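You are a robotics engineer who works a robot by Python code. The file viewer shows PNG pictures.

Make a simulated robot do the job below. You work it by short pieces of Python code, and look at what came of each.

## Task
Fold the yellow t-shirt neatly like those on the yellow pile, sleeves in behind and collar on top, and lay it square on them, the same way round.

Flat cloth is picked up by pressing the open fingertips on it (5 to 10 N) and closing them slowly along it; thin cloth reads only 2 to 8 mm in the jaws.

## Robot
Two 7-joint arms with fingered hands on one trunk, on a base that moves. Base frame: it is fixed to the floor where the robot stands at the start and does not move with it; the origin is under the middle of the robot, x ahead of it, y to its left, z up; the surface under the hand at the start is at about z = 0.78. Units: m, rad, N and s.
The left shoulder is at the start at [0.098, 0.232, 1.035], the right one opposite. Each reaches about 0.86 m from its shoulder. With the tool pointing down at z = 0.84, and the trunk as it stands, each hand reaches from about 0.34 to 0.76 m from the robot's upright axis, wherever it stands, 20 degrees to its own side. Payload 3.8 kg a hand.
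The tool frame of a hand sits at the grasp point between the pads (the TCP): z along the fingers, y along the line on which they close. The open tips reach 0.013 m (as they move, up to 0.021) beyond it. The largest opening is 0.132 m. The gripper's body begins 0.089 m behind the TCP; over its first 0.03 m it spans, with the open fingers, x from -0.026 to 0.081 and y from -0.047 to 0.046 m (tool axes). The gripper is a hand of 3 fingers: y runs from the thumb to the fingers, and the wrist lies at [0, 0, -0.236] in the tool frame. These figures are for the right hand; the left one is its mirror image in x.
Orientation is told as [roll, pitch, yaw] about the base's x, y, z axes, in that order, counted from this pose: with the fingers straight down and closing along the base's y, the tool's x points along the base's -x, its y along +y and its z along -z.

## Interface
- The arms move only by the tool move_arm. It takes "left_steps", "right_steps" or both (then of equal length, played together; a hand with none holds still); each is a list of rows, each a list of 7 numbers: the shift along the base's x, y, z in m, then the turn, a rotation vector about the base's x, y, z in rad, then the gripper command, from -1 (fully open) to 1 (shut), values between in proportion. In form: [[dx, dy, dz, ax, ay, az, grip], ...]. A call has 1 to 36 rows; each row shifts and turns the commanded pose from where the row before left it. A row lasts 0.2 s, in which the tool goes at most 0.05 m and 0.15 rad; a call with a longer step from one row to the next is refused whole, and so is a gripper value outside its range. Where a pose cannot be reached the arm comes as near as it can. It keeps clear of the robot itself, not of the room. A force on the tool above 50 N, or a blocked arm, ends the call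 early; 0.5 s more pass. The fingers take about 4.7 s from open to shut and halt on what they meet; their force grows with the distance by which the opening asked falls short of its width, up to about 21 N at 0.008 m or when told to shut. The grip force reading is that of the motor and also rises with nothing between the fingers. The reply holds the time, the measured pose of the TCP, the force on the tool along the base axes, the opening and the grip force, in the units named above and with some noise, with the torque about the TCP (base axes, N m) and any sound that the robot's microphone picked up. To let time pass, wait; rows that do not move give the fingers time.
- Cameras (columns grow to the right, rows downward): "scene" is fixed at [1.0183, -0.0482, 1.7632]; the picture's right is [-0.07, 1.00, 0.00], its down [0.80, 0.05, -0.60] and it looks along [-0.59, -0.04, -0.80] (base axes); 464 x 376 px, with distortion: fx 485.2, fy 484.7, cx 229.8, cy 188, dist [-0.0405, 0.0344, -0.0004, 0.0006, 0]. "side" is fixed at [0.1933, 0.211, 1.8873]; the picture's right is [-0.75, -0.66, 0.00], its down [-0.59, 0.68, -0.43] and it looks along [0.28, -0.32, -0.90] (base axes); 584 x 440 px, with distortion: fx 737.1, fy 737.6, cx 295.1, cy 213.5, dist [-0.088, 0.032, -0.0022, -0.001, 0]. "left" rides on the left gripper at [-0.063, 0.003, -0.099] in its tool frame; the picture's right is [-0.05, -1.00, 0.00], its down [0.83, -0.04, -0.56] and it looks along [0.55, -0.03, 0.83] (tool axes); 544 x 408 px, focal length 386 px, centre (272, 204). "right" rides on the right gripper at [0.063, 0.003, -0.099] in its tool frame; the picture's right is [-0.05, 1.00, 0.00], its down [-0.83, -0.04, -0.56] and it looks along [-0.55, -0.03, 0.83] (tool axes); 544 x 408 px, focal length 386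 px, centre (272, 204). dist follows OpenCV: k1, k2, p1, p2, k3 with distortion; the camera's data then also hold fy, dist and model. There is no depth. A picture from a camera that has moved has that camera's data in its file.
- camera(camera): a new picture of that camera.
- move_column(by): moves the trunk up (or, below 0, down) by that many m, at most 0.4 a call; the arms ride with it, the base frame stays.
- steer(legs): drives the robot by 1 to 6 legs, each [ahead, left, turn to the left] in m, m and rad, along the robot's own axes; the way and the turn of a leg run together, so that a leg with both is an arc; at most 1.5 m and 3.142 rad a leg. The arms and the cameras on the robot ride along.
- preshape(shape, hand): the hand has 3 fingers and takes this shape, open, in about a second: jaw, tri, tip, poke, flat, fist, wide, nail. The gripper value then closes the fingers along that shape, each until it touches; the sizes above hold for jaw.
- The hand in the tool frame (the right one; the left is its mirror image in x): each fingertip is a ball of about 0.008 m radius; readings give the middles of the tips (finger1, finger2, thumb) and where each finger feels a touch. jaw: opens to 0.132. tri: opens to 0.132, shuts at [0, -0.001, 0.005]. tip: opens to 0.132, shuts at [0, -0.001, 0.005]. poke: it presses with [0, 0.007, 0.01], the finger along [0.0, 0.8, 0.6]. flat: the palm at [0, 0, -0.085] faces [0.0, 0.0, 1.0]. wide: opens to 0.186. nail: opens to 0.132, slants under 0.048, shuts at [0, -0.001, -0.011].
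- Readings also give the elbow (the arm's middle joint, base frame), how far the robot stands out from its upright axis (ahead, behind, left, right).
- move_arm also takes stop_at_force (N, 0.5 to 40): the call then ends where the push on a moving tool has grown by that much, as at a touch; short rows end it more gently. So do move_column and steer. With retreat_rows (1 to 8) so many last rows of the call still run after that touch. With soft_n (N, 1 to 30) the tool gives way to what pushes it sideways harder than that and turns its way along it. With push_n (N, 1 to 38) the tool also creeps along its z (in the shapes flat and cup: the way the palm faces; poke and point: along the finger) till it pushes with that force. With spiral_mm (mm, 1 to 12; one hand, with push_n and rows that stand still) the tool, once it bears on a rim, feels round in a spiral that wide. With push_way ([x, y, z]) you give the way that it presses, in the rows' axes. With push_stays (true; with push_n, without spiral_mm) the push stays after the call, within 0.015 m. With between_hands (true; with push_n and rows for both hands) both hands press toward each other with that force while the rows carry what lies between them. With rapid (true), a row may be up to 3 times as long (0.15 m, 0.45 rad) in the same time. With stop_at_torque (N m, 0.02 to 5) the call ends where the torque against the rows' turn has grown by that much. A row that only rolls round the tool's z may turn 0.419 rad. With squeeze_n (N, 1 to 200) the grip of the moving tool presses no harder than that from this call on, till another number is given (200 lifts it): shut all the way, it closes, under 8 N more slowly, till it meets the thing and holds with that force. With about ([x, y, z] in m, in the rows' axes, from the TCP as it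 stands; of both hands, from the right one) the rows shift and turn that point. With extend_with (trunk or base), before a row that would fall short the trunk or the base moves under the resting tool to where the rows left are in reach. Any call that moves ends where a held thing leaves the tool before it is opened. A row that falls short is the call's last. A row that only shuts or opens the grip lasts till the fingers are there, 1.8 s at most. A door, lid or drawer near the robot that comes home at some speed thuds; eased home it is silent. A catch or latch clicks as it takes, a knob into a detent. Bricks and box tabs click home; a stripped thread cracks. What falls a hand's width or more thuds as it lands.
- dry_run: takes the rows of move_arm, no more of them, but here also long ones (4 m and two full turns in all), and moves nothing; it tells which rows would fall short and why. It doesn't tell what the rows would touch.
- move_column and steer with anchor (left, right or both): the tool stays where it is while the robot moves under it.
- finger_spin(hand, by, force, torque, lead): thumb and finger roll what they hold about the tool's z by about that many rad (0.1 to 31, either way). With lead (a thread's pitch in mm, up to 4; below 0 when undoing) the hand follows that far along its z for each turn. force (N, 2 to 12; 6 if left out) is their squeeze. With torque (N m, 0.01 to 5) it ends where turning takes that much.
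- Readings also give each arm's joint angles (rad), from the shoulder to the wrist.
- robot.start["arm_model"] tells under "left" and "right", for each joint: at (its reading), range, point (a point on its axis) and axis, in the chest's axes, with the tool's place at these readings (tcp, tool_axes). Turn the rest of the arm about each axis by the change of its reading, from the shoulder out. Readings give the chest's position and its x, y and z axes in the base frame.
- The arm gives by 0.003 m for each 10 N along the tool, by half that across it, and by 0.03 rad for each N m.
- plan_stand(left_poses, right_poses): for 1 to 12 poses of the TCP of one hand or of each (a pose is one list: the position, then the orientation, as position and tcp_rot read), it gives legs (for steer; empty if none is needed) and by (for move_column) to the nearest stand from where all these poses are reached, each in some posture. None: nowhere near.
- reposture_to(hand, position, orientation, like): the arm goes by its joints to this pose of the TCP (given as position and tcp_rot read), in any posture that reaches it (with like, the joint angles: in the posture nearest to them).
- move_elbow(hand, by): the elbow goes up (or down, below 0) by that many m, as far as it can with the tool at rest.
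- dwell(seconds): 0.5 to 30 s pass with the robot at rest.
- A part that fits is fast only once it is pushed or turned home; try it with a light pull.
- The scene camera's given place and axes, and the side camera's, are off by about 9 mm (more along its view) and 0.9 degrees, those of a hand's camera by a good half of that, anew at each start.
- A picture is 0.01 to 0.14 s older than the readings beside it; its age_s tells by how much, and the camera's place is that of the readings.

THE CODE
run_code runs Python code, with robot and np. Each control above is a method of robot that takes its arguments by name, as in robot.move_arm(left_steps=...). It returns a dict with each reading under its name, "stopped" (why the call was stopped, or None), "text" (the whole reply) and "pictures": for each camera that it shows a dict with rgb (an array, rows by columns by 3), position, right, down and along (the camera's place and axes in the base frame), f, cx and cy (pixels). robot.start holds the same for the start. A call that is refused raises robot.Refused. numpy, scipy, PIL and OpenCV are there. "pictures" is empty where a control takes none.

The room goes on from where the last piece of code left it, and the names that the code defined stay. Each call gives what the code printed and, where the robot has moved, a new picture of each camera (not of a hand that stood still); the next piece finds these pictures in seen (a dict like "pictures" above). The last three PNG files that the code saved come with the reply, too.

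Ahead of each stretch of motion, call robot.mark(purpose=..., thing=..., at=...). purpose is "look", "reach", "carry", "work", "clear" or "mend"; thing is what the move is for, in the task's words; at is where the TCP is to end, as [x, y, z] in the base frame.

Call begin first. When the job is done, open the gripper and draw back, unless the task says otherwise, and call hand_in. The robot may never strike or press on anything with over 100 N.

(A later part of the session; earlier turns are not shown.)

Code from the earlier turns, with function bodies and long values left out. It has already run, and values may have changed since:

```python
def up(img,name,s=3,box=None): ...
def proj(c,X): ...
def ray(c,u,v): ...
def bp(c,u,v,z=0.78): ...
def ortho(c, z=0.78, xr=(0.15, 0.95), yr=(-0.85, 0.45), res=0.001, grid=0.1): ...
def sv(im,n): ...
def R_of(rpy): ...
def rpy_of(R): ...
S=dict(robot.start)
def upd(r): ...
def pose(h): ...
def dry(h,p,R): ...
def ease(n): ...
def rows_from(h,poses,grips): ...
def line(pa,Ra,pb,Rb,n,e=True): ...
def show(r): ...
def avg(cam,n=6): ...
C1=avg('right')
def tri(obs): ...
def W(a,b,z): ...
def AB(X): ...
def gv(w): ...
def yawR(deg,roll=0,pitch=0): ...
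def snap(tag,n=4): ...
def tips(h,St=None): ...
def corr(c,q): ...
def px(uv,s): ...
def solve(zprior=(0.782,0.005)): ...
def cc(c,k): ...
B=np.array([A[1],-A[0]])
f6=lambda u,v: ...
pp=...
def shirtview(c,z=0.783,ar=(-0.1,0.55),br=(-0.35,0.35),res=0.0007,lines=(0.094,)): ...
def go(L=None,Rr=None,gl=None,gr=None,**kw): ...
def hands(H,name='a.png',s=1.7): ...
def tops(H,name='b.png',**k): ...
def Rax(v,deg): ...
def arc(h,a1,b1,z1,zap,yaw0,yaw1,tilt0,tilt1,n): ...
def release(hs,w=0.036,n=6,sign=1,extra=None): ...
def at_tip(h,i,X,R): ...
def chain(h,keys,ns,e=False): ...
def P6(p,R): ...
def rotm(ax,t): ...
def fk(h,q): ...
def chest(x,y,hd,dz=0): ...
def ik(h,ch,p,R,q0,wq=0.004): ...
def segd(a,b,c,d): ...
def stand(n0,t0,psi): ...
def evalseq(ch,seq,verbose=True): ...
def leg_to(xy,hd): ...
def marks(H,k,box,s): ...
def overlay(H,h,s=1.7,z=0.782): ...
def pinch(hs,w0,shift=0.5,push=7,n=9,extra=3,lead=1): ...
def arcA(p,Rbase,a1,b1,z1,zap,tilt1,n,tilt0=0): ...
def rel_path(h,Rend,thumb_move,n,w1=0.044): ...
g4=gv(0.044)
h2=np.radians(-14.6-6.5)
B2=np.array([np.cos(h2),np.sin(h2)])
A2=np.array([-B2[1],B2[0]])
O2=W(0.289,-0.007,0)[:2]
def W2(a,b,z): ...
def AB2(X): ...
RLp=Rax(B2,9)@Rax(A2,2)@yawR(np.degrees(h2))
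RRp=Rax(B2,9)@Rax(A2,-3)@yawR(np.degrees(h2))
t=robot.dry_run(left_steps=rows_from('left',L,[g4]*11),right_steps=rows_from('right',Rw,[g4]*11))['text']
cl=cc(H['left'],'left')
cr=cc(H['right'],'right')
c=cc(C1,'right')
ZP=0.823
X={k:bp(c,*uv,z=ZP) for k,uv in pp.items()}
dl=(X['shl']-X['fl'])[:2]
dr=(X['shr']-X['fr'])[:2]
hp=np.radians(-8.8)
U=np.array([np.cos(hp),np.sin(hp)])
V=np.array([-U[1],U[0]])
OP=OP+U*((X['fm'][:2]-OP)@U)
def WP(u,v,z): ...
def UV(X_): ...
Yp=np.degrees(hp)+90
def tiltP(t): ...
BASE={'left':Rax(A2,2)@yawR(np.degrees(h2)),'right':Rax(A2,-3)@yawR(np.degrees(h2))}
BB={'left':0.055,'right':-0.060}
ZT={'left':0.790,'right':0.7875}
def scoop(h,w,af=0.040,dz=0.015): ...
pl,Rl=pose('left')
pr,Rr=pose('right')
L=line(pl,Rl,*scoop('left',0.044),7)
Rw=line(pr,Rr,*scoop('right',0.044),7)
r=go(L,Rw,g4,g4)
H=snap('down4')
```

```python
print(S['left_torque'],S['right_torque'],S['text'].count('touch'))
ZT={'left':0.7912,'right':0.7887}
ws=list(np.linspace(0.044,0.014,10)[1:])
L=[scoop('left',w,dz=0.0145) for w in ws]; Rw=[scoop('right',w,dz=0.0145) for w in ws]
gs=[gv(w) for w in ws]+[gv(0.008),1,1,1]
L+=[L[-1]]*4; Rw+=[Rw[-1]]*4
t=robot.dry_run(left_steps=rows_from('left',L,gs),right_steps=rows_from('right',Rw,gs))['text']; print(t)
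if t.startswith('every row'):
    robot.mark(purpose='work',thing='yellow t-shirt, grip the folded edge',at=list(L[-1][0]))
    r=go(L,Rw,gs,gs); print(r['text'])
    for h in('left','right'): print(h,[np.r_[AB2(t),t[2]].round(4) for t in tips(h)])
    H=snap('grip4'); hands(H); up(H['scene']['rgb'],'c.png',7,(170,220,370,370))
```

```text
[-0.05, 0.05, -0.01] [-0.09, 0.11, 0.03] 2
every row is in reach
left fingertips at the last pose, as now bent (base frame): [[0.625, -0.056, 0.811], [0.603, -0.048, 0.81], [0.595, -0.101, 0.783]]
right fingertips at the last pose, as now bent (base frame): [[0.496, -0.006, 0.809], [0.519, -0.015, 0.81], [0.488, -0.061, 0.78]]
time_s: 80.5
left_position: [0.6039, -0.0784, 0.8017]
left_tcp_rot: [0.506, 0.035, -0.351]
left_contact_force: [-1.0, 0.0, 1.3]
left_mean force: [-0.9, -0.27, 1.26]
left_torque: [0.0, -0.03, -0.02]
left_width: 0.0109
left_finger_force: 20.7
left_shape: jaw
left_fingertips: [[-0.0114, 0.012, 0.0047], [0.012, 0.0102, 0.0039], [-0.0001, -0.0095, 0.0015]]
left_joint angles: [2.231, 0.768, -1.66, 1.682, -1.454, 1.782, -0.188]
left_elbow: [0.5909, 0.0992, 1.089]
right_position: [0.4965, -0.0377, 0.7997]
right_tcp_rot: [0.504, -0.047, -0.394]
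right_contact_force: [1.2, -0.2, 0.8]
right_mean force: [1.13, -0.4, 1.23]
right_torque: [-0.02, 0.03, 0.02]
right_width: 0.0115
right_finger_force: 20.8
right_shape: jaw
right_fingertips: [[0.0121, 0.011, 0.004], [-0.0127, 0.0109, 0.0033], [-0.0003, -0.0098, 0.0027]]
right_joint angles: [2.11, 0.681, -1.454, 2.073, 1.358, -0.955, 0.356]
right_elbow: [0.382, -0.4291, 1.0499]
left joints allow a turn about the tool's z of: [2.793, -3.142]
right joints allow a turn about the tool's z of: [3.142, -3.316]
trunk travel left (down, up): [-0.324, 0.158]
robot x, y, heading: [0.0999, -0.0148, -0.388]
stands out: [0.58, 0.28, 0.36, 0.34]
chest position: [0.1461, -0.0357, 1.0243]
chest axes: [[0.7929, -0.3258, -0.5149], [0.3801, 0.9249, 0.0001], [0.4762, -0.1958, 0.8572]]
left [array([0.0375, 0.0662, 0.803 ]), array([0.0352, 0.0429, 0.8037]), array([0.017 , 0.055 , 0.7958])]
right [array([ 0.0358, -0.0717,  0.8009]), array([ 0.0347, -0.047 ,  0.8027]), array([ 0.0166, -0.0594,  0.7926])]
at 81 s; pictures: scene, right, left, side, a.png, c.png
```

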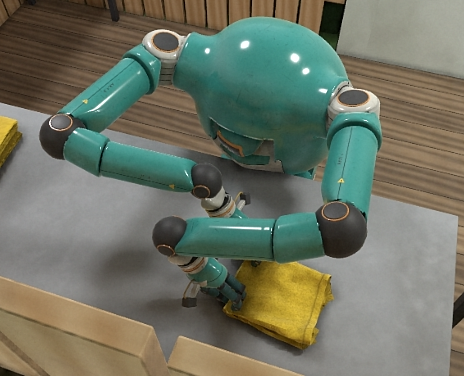

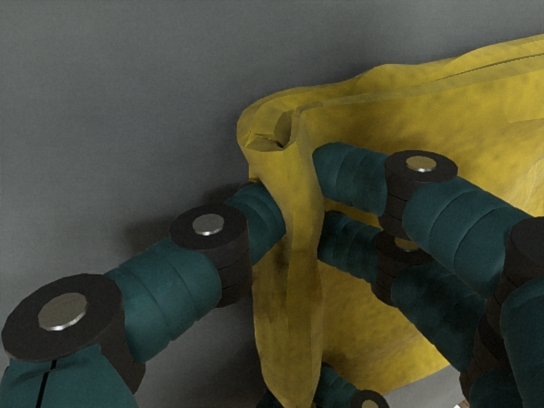

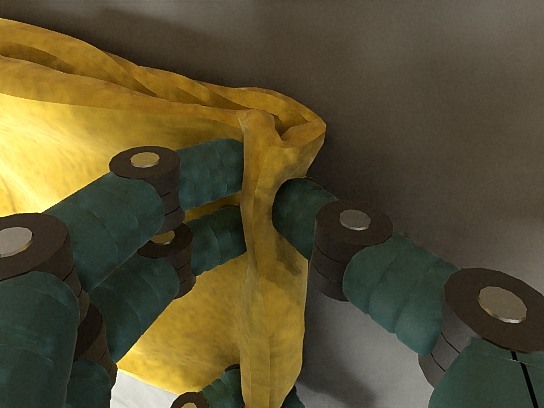

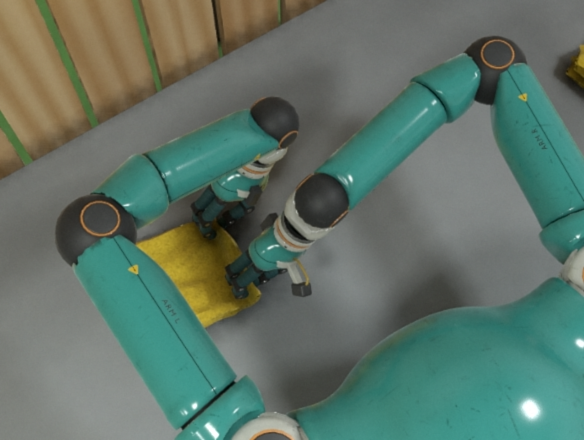

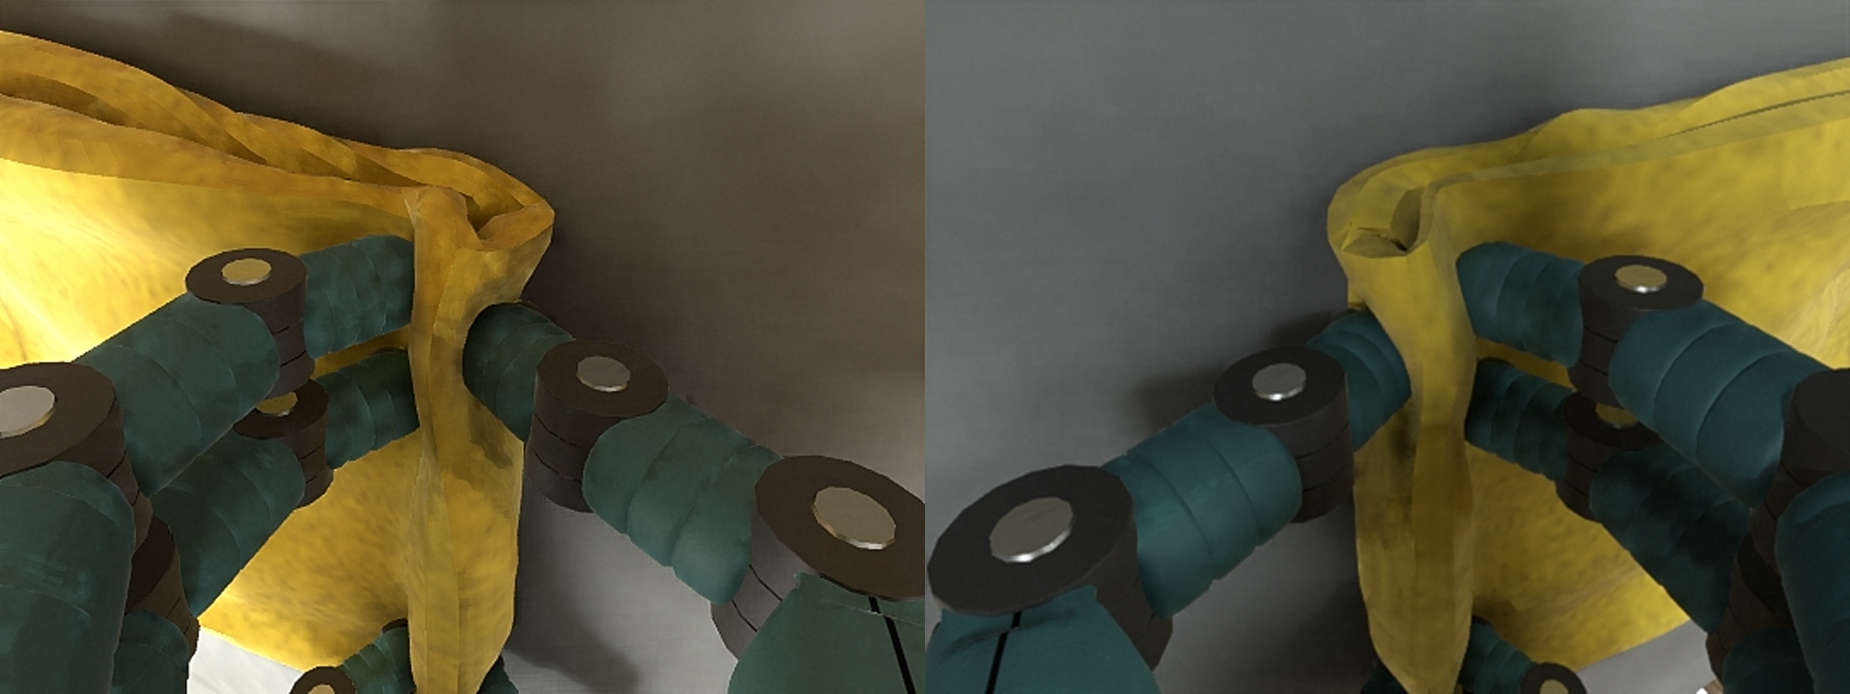

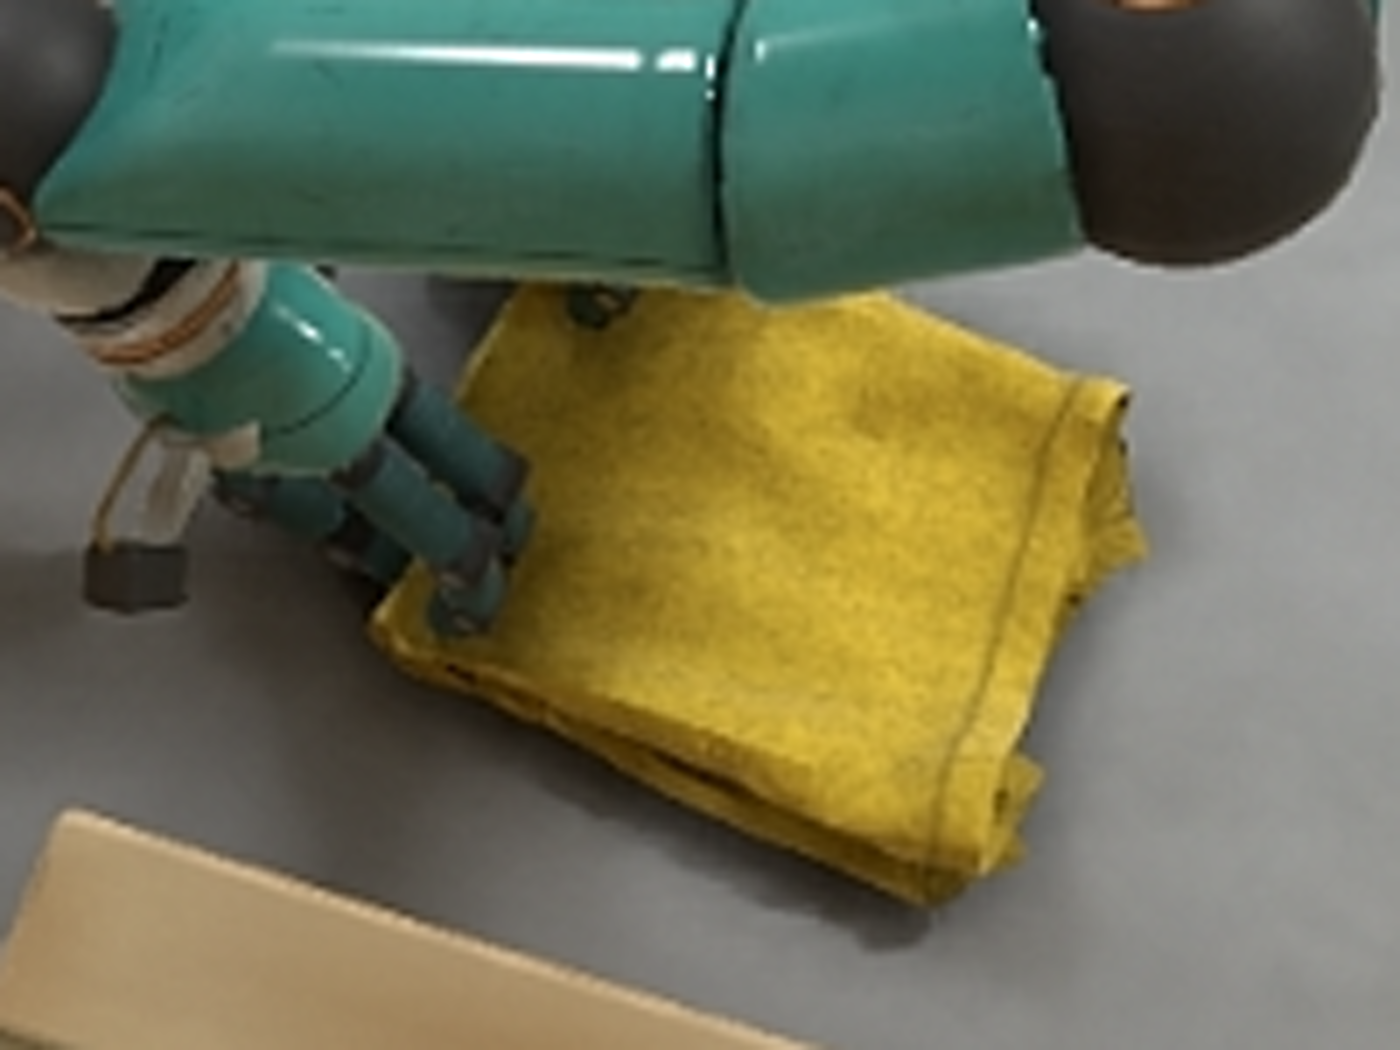

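```python
pl,Rl=pose('left'); pr,Rr=pose('right')
HALF=np.linalg.norm((pl-pr)[:2])/2; M0=(pl+pr)/2; DZ=(pl[2]-pr[2])/2
print(HALF,M0,AB2(M0),np.degrees(np.arctan2(*(pl-pr)[1::-1])))
def pair(M,yawdeg,tilt):
    # yawdeg: heading of the line from the right hand to the left; tilt: about that line
    e=np.array([np.cos(np.radians(yawdeg)),np.sin(np.radians(yawdeg))]); f=np.array([-e[1],e[0]]); M=np.array(M)
    return ((M+np.r_[e*HALF,DZ],Rax(e,tilt)@Rax(f,2)@yawR(yawdeg)),(M-np.r_[e*HALF,DZ],Rax(e,tilt)@Rax(f,-3)@yawR(yawdeg)))
def pairpath(keys,ns):
    from scipy.interpolate import PchipInterpolator
    t=np.r_[0,np.cumsum(ns)]; K=np.array([np.r_[k[0],k[1],k[2]] for k in keys]); N=t[-1]
    v=PchipInterpolator(t,K)(np.arange(1,N+1))
    ps=[pair(x[:3],x[3],x[4]) for x in v]
    return [p[0] for p in ps],[p[1] for p in ps]
def drypair(L,Rw,g=1):
    return robot.dry_run(left_steps=rows_from('left',L,[g]*len(L)),right_steps=rows_from('right',Rw,[g]*len(L)))['text'].split('\nleft fingertips')[0]
y0=np.degrees(h2); hd=S['robot x, y, heading'][2]; bxy=np.array(S['robot x, y, heading'][:2])
Fw=np.array([np.cos(hd),np.sin(hd)]); Lf=np.array([-Fw[1],Fw[0]])
def RB(x,y,z): return np.r_[bxy+x*Fw+y*Lf,z]
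a0,b0=AB2(M0); yE=np.degrees(hd)+90
for t1,t2,xe in((10,20,0.54),(0,25,0.56),(20,25,0.56)):
    keys=[(M0,y0,29),(W2(a0+0.008,b0,0.835),y0,27),(W2(a0+0.06,b0,0.95),y0,(t1+29)/2-5),(W2(a0+0.08,b0,1.025),y0+4,t1),(RB(0.51,0.13,1.06),(y0+yE)/2,(t1+t2)/2),(RB(xe,0.0,1.075),yE,t2)]
    L,Rw=pairpath(keys,[4,7,5,9,10]); print(t1,t2,xe,drypair(L,Rw))
```

```text
0.057426583565453375 [ 0.5502  -0.05805  0.8007 ] [ 0.02422819 -0.00242399] -20.754562360943954
10 20 0.54 every row is in reach
0 25 0.56 left hand would fall short: row 31, 32, 33, 34, 35 (row 31: joint 3, 6 at its end (1 is at the shoulder); short by 0.01 m and 0.07 rad; no clear posture reaches the last pose from here; it does with the base 0.1 m ahead and 0.0 to the left; it does with the tool turned by [-0.192, -0.489, 0.017] rad about the base axes; with extend_with the robot looks for a place from which the rows are in reach)
right hand would fall short: row 33, 34, 35 (row 33: joint 5, 6 at its end (1 is at the shoulder); short by 0.008 m and 0.035 rad; no clear posture reaches the last pose from here; it does with the base 0.1 m ahead and 0.0 to the left; it does with the tool turned by [-0.209, -0.489, -0.017] rad about the base axes; with extend_with the robot looks for a place from which the rows are in reach)
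20 25 0.56 left hand would fall short: row 28, 29, 30, 31, 32, 33, 34, 35 (row 28: joint 3, 6 at its end (1 is at the shoulder); short by 0.011 m and 0.087 rad; no clear posture reaches the last pose from here; it does with the base 0.1 m ahead and 0.0 to the left; it does with the tool turned by [-0.192, -0.489, 0.017] rad about the base axes; with extend_with the robot looks for a place from which the rows are in reach)
right hand would fall short: row 32, 33, 34, 35 (row 32: joint 6 at its end (1 is at the shoulder); short by 0.003 m and 0.017 rad; no clear posture reaches the last pose from here; it does with the base 0.1 m ahead and 0.0 to the left; it does with the tool turned by [-0.209, -0.471, -0.017] rad about the base axes; with extend_with the robot looks for a place from which the rows are in reach)
at 81 s; pictures: scene, side
```

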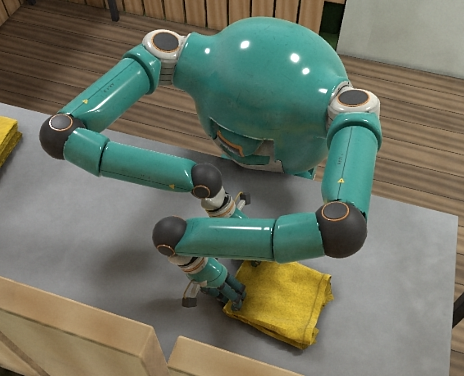

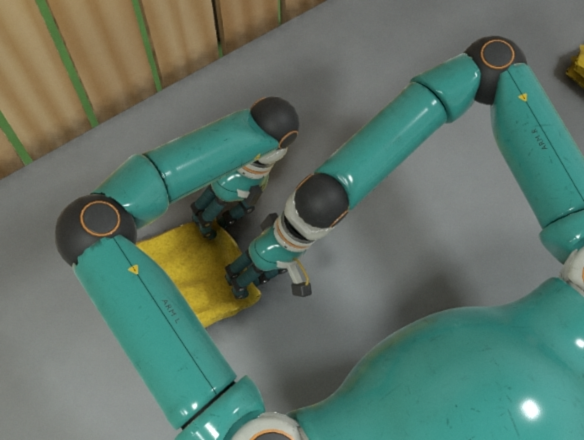

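```python
def plan(t1,t2,xe):
    keys=[(M0,y0,29),(W2(a0+0.008,b0,0.835),y0,27),(W2(a0+0.06,b0,0.95),y0,(t1+29)/2-3),(W2(a0+0.08,b0,1.025),y0+3,t1),(RB(0.51,0.13,1.06),(y0+yE)/2,(t1+t2)/2-3),(RB(xe,0.0,1.075),yE,t2)]
    return pairpath(keys,[4,7,5,9,10])
for t1,t2,xe in((0,-20,0.56),(5,-15,0.56)):
    L,Rw=plan(t1,t2,xe); print(t1,t2,xe,drypair(L,Rw))
L,Rw=plan(0,-20,0.56)
print(np.linalg.norm(np.array(rows_from('left',L,[1]*35))[:,3:6],axis=1).round(2),np.linalg.norm(np.array(rows_from('left',L,[1]*35))[:,:3],axis=1).round(3))
```

```text
0 -20 0.56 every row is in reach
5 -15 0.56 every row is in reach
[0.01 0.01 0.01 0.01 0.02 0.03 0.04 0.04 0.05 0.05 0.04 0.04 0.04 0.04
 0.04 0.04 0.04 0.06 0.08 0.09 0.1  0.1  0.1  0.1  0.09 0.08 0.08 0.08
 0.08 0.08 0.08 0.08 0.08 0.08 0.08] [0.007 0.008 0.01  0.011 0.013 0.017 0.019 0.02  0.02  0.019 0.018 0.018
 0.019 0.018 0.015 0.01  0.007 0.008 0.01  0.011 0.011 0.011 0.011 0.01
 0.009 0.009 0.01  0.01  0.011 0.011 0.012 0.012 0.013 0.013 0.014]
at 81 s; pictures: scene, side
```

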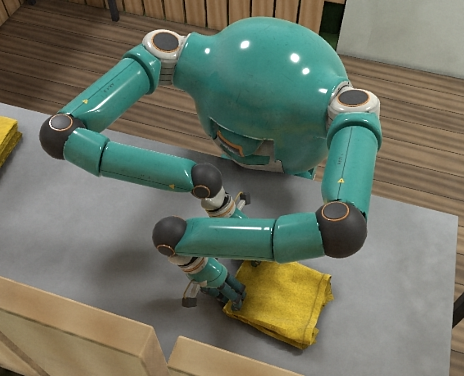

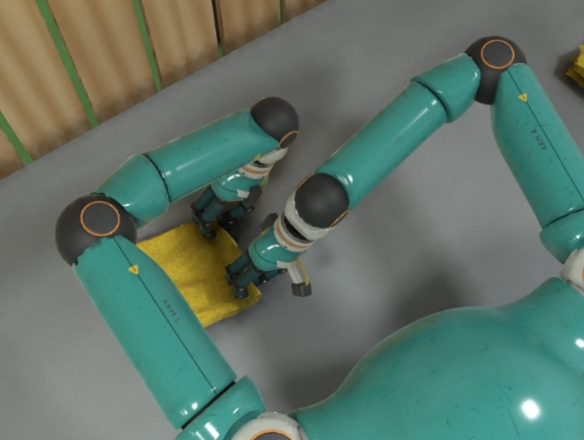

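```python
LC,RC=plan(0,-20,0.56)
robot.mark(purpose='carry',thing='yellow t-shirt, to the yellow pile',at=list(WP(0.02,0.0575,0.85)))
r=go(LC[:12],RC[:12],1,1); show(r)
H=snap('lift1'); hands(H); up(H['scene']['rgb'],'c.png',6,(150,170,370,370)); up(H['side']['rgb'],'b.png',4,(60,100,380,400))
```

```text
stopped None; time_s 83.4; left_position [0.6276, -0.0173, 0.9669]; left_tcp_rot [0.159, 0.038, -0.359]; left_contact_force [-0.6, 0.7, 0.0]; left_width 0.0106; left_finger_force 21.4; right_position [0.5203, 0.0236, 0.9646]; right_tcp_rot [0.168, -0.052, -0.379]; right_contact_force [1.1, -0.3, -0.4]; right_width 0.0112; right_finger_force 20.5; robot x, y, heading [0.0999, -0.0147, -0.388];
at 84 s; pictures: scene, right, left, side, a.png, c.png, b.png
```

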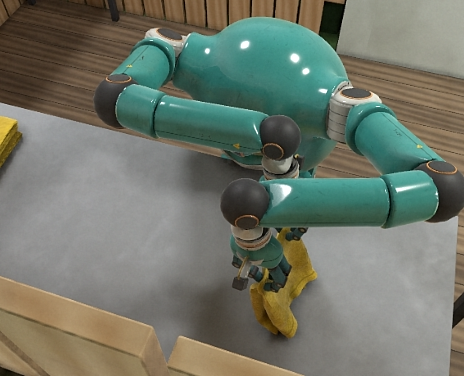

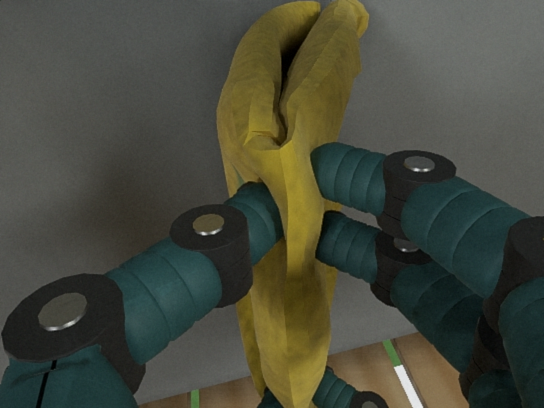

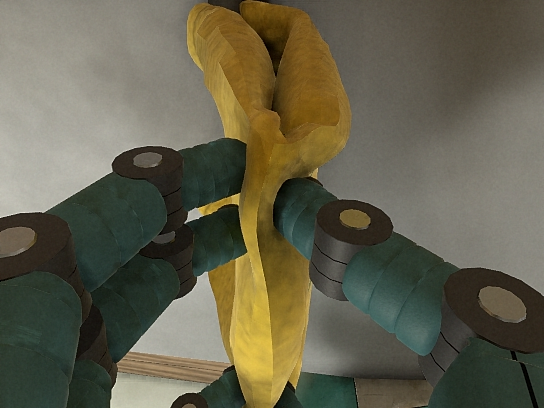

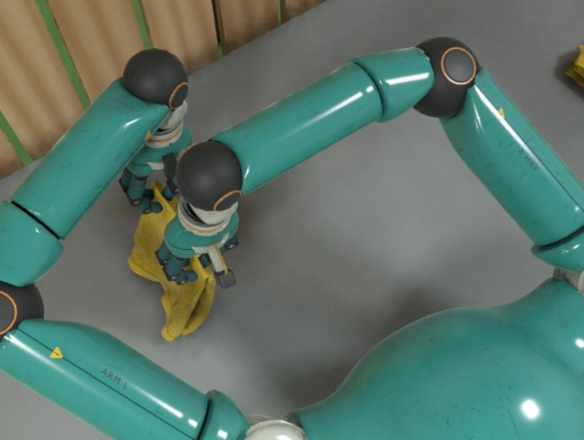

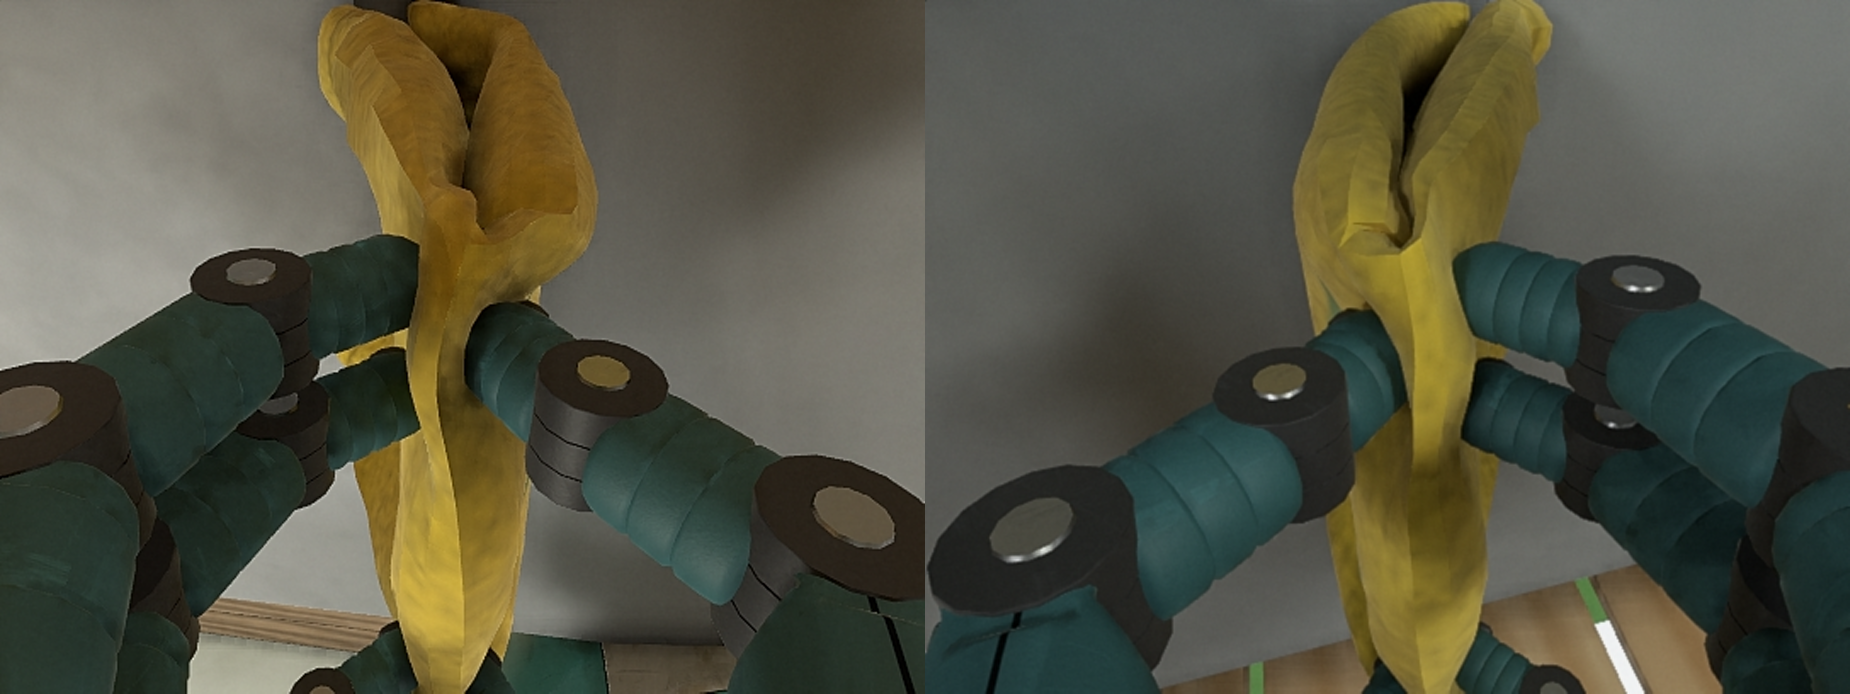

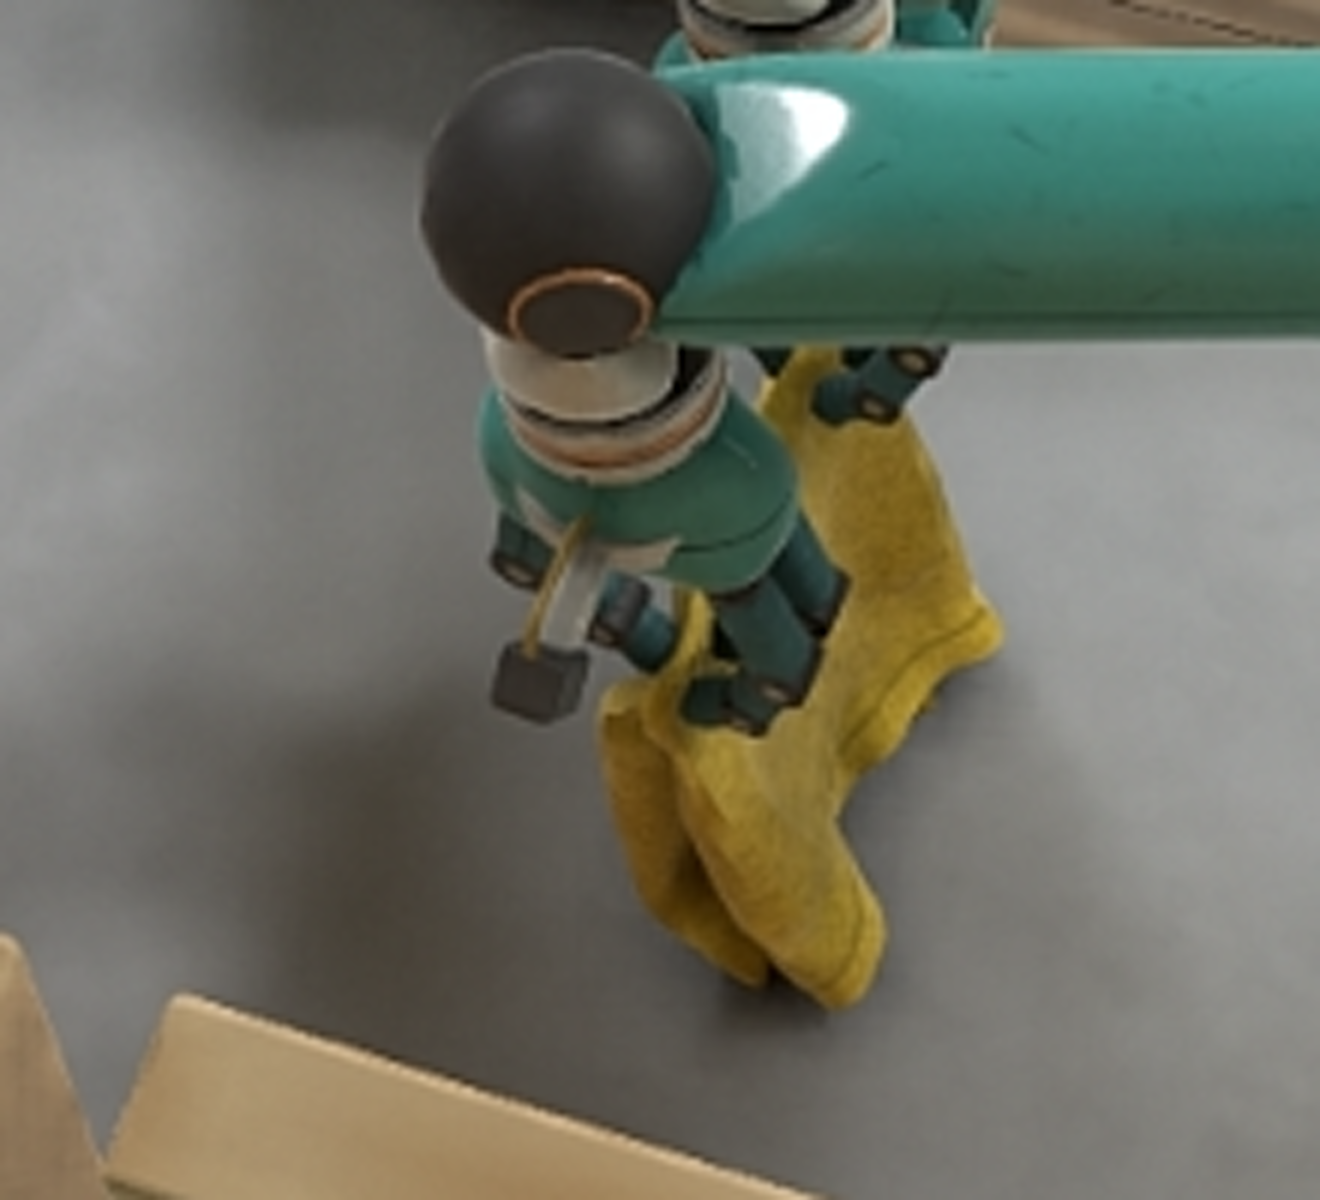

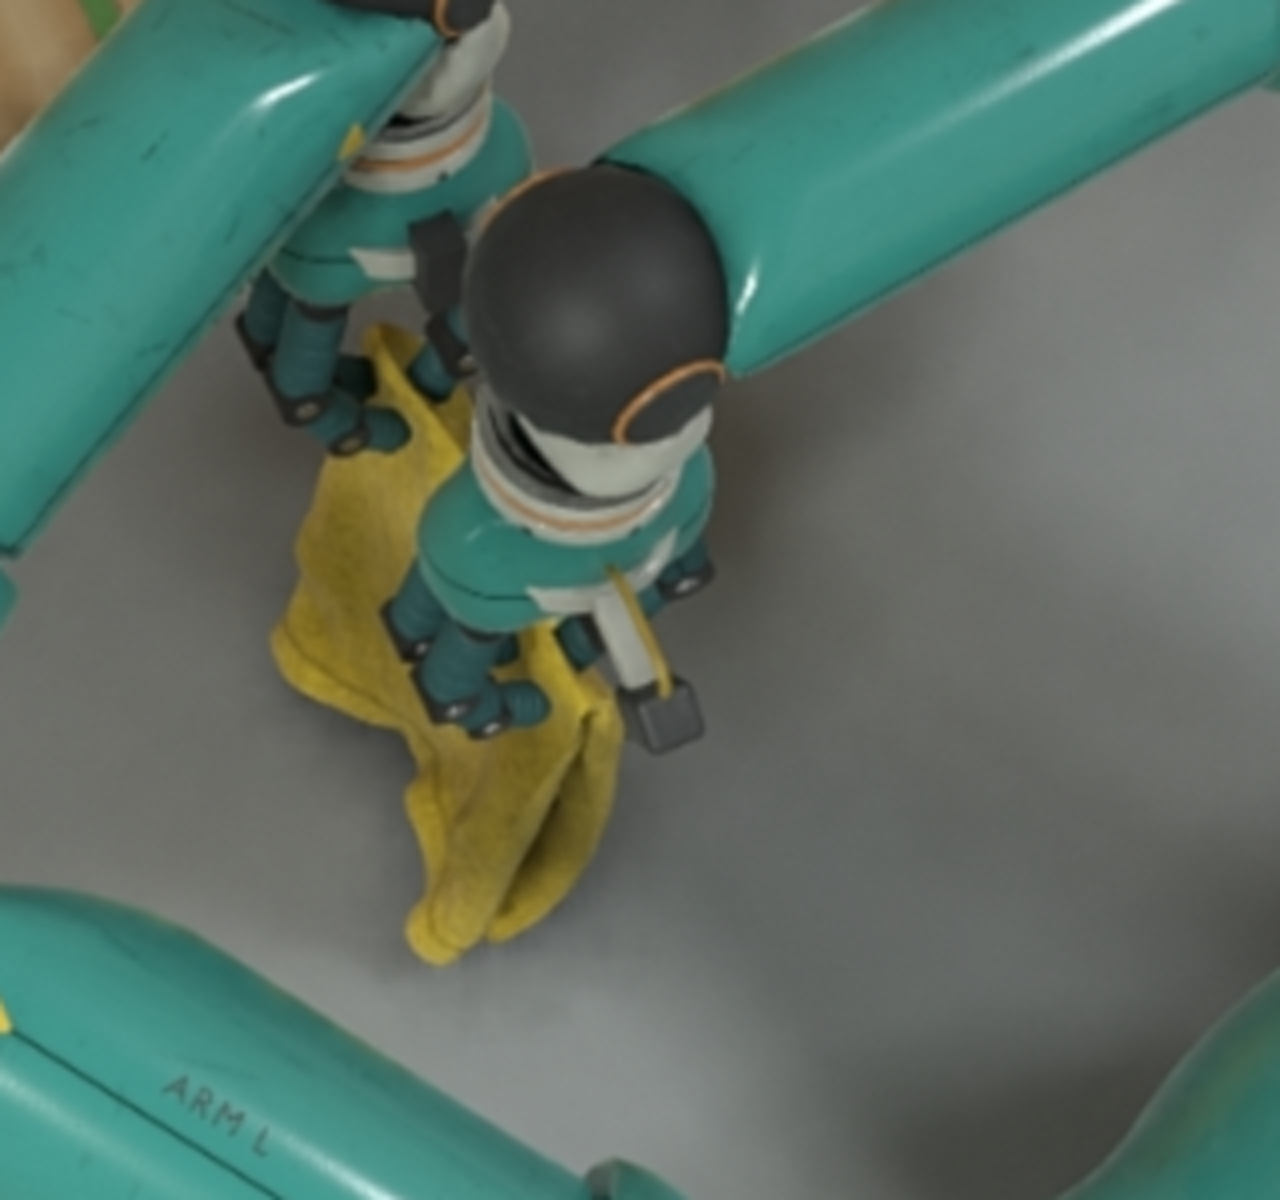

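```python
r=go(LC[12:],RC[12:],1,1); print(r['text'])
H=snap('turned'); hands(H); up(H['scene']['rgb'],'c.png',6,(70,160,290,376)); up(H['side']['rgb'],'b.png',4,(100,0,420,300))
```

```text
time_s: 89.0
left_position: [0.6396, -0.1741, 1.0757]
left_tcp_rot: [-0.352, 0.031, 1.169]
left_contact_force: [-0.6, -1.3, -0.2]
left_torque: [0.07, -0.04, 0.0]
left_width: 0.0102
left_finger_force: 21.1
left_shape: jaw
left_fingertips: [[-0.012, 0.0107, 0.0034], [0.0124, 0.01, 0.0047], [-0.0001, -0.0081, 0.002]]
left_joint angles: [2.7, 0.958, -1.529, 1.522, -1.276, 1.574, 1.133]
left_elbow: [0.5388, 0.1539, 1.228]
right_position: [0.5968, -0.2792, 1.0742]
right_tcp_rot: [-0.351, -0.042, 1.206]
right_contact_force: [0.8, 0.8, -0.4]
right_torque: [0.02, 0.07, -0.01]
right_width: 0.0106
right_finger_force: 20.9
right_shape: jaw
right_fingertips: [[0.0122, 0.0087, 0.0041], [-0.0119, 0.0092, 0.0039], [-0.0003, -0.0098, 0.0027]]
right_joint angles: [2.471, 0.908, -1.169, 1.517, 1.674, -1.772, -1.972]
right_elbow: [0.324, -0.4541, 1.1779]
left joints allow a turn about the tool's z of: [4.189, -1.92]
right joints allow a turn about the tool's z of: [5.061, -1.047]
trunk travel left (down, up): [-0.324, 0.158]
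robot x, y, heading: [0.0999, -0.0148, -0.388]
stands out: [0.6, 0.28, 0.39, 0.39]
chest position: [0.1463, -0.0357, 1.0238]
chest axes: [[0.7926, -0.3257, -0.5156], [0.3801, 0.925, 0.0], [0.4769, -0.1959, 0.8569]]
at 91 s; pictures: scene, right, left, side, a.png, c.png, b.png
```

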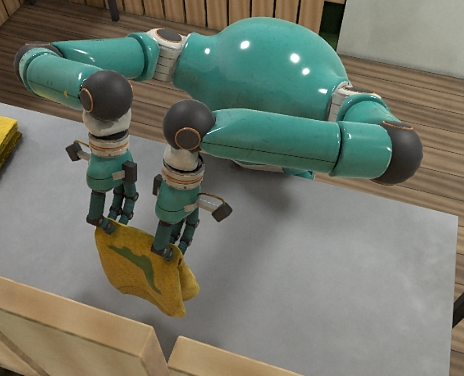

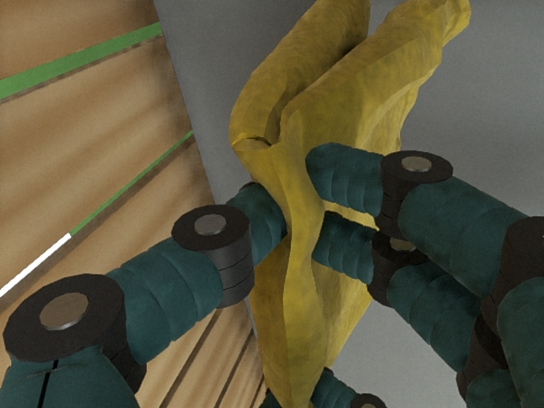

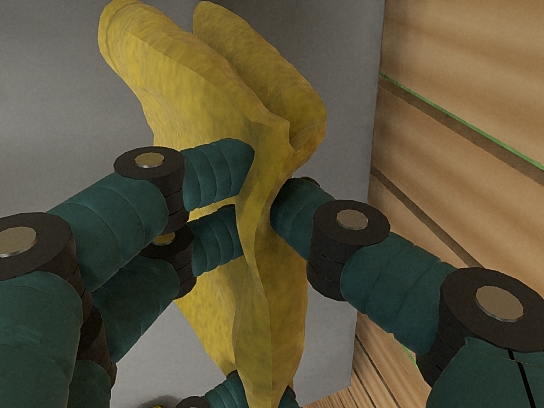

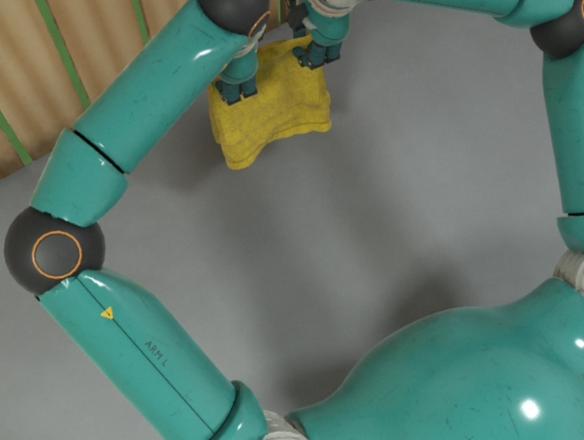

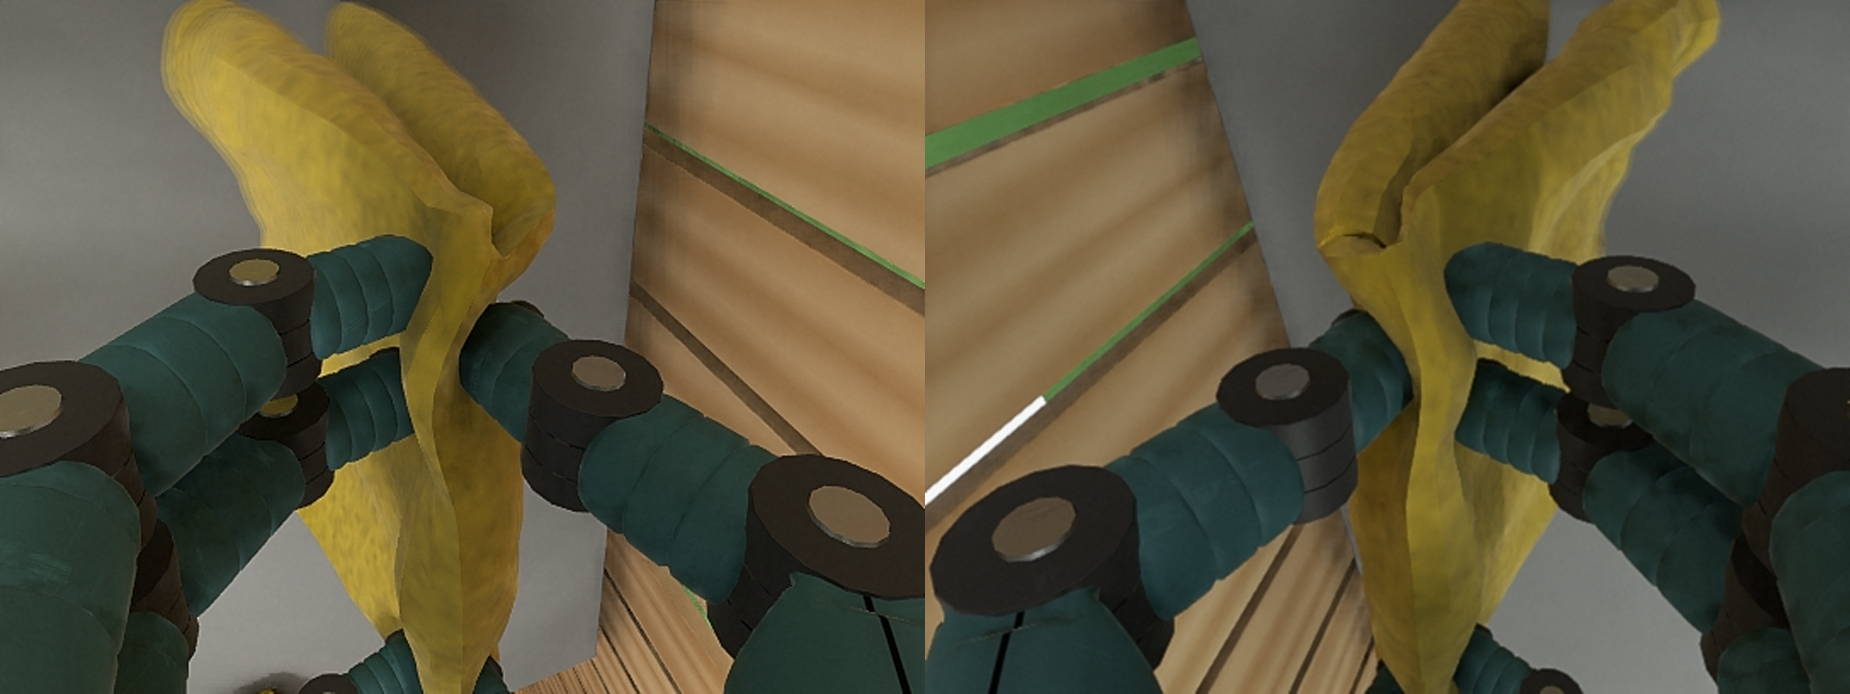

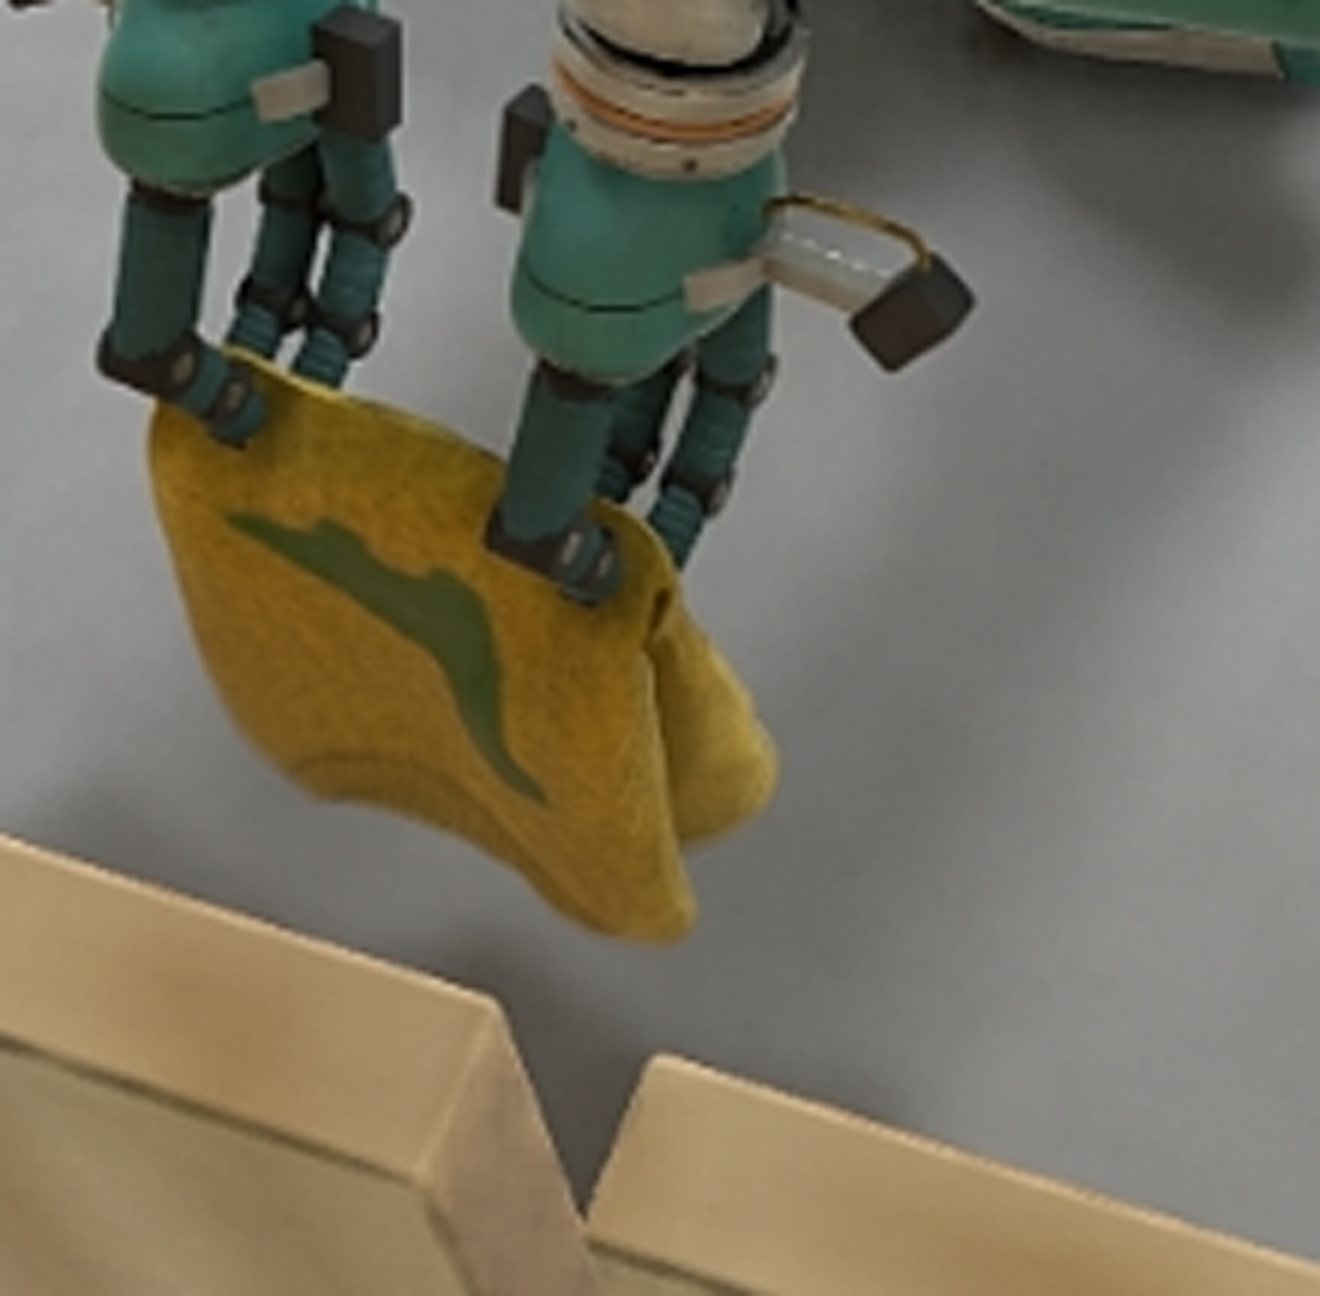

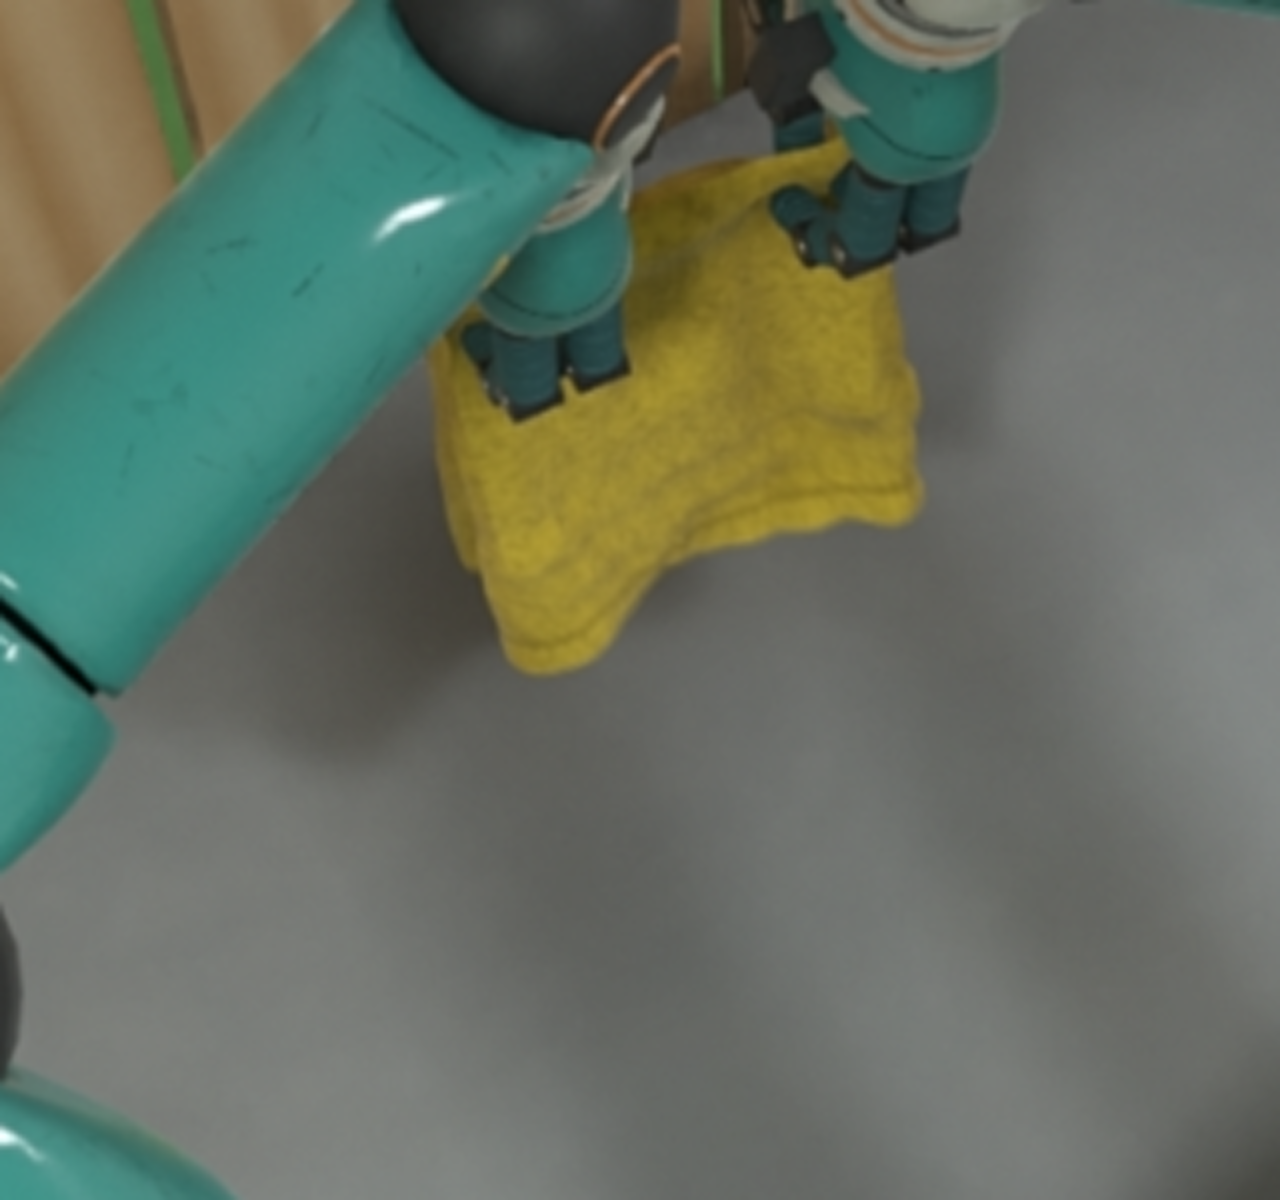

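```python
H=snap('turned2',3)
print(H['scene']['age_s'])
up(H['scene']['rgb'],'a.png',9,(85,205,215,330)); up(H['side']['rgb'],'b.png',7,(195,25,345,180)); hands(H,'c.png')
```

```text
0.112
at 91 s; pictures: a.png, b.png, c.png
```

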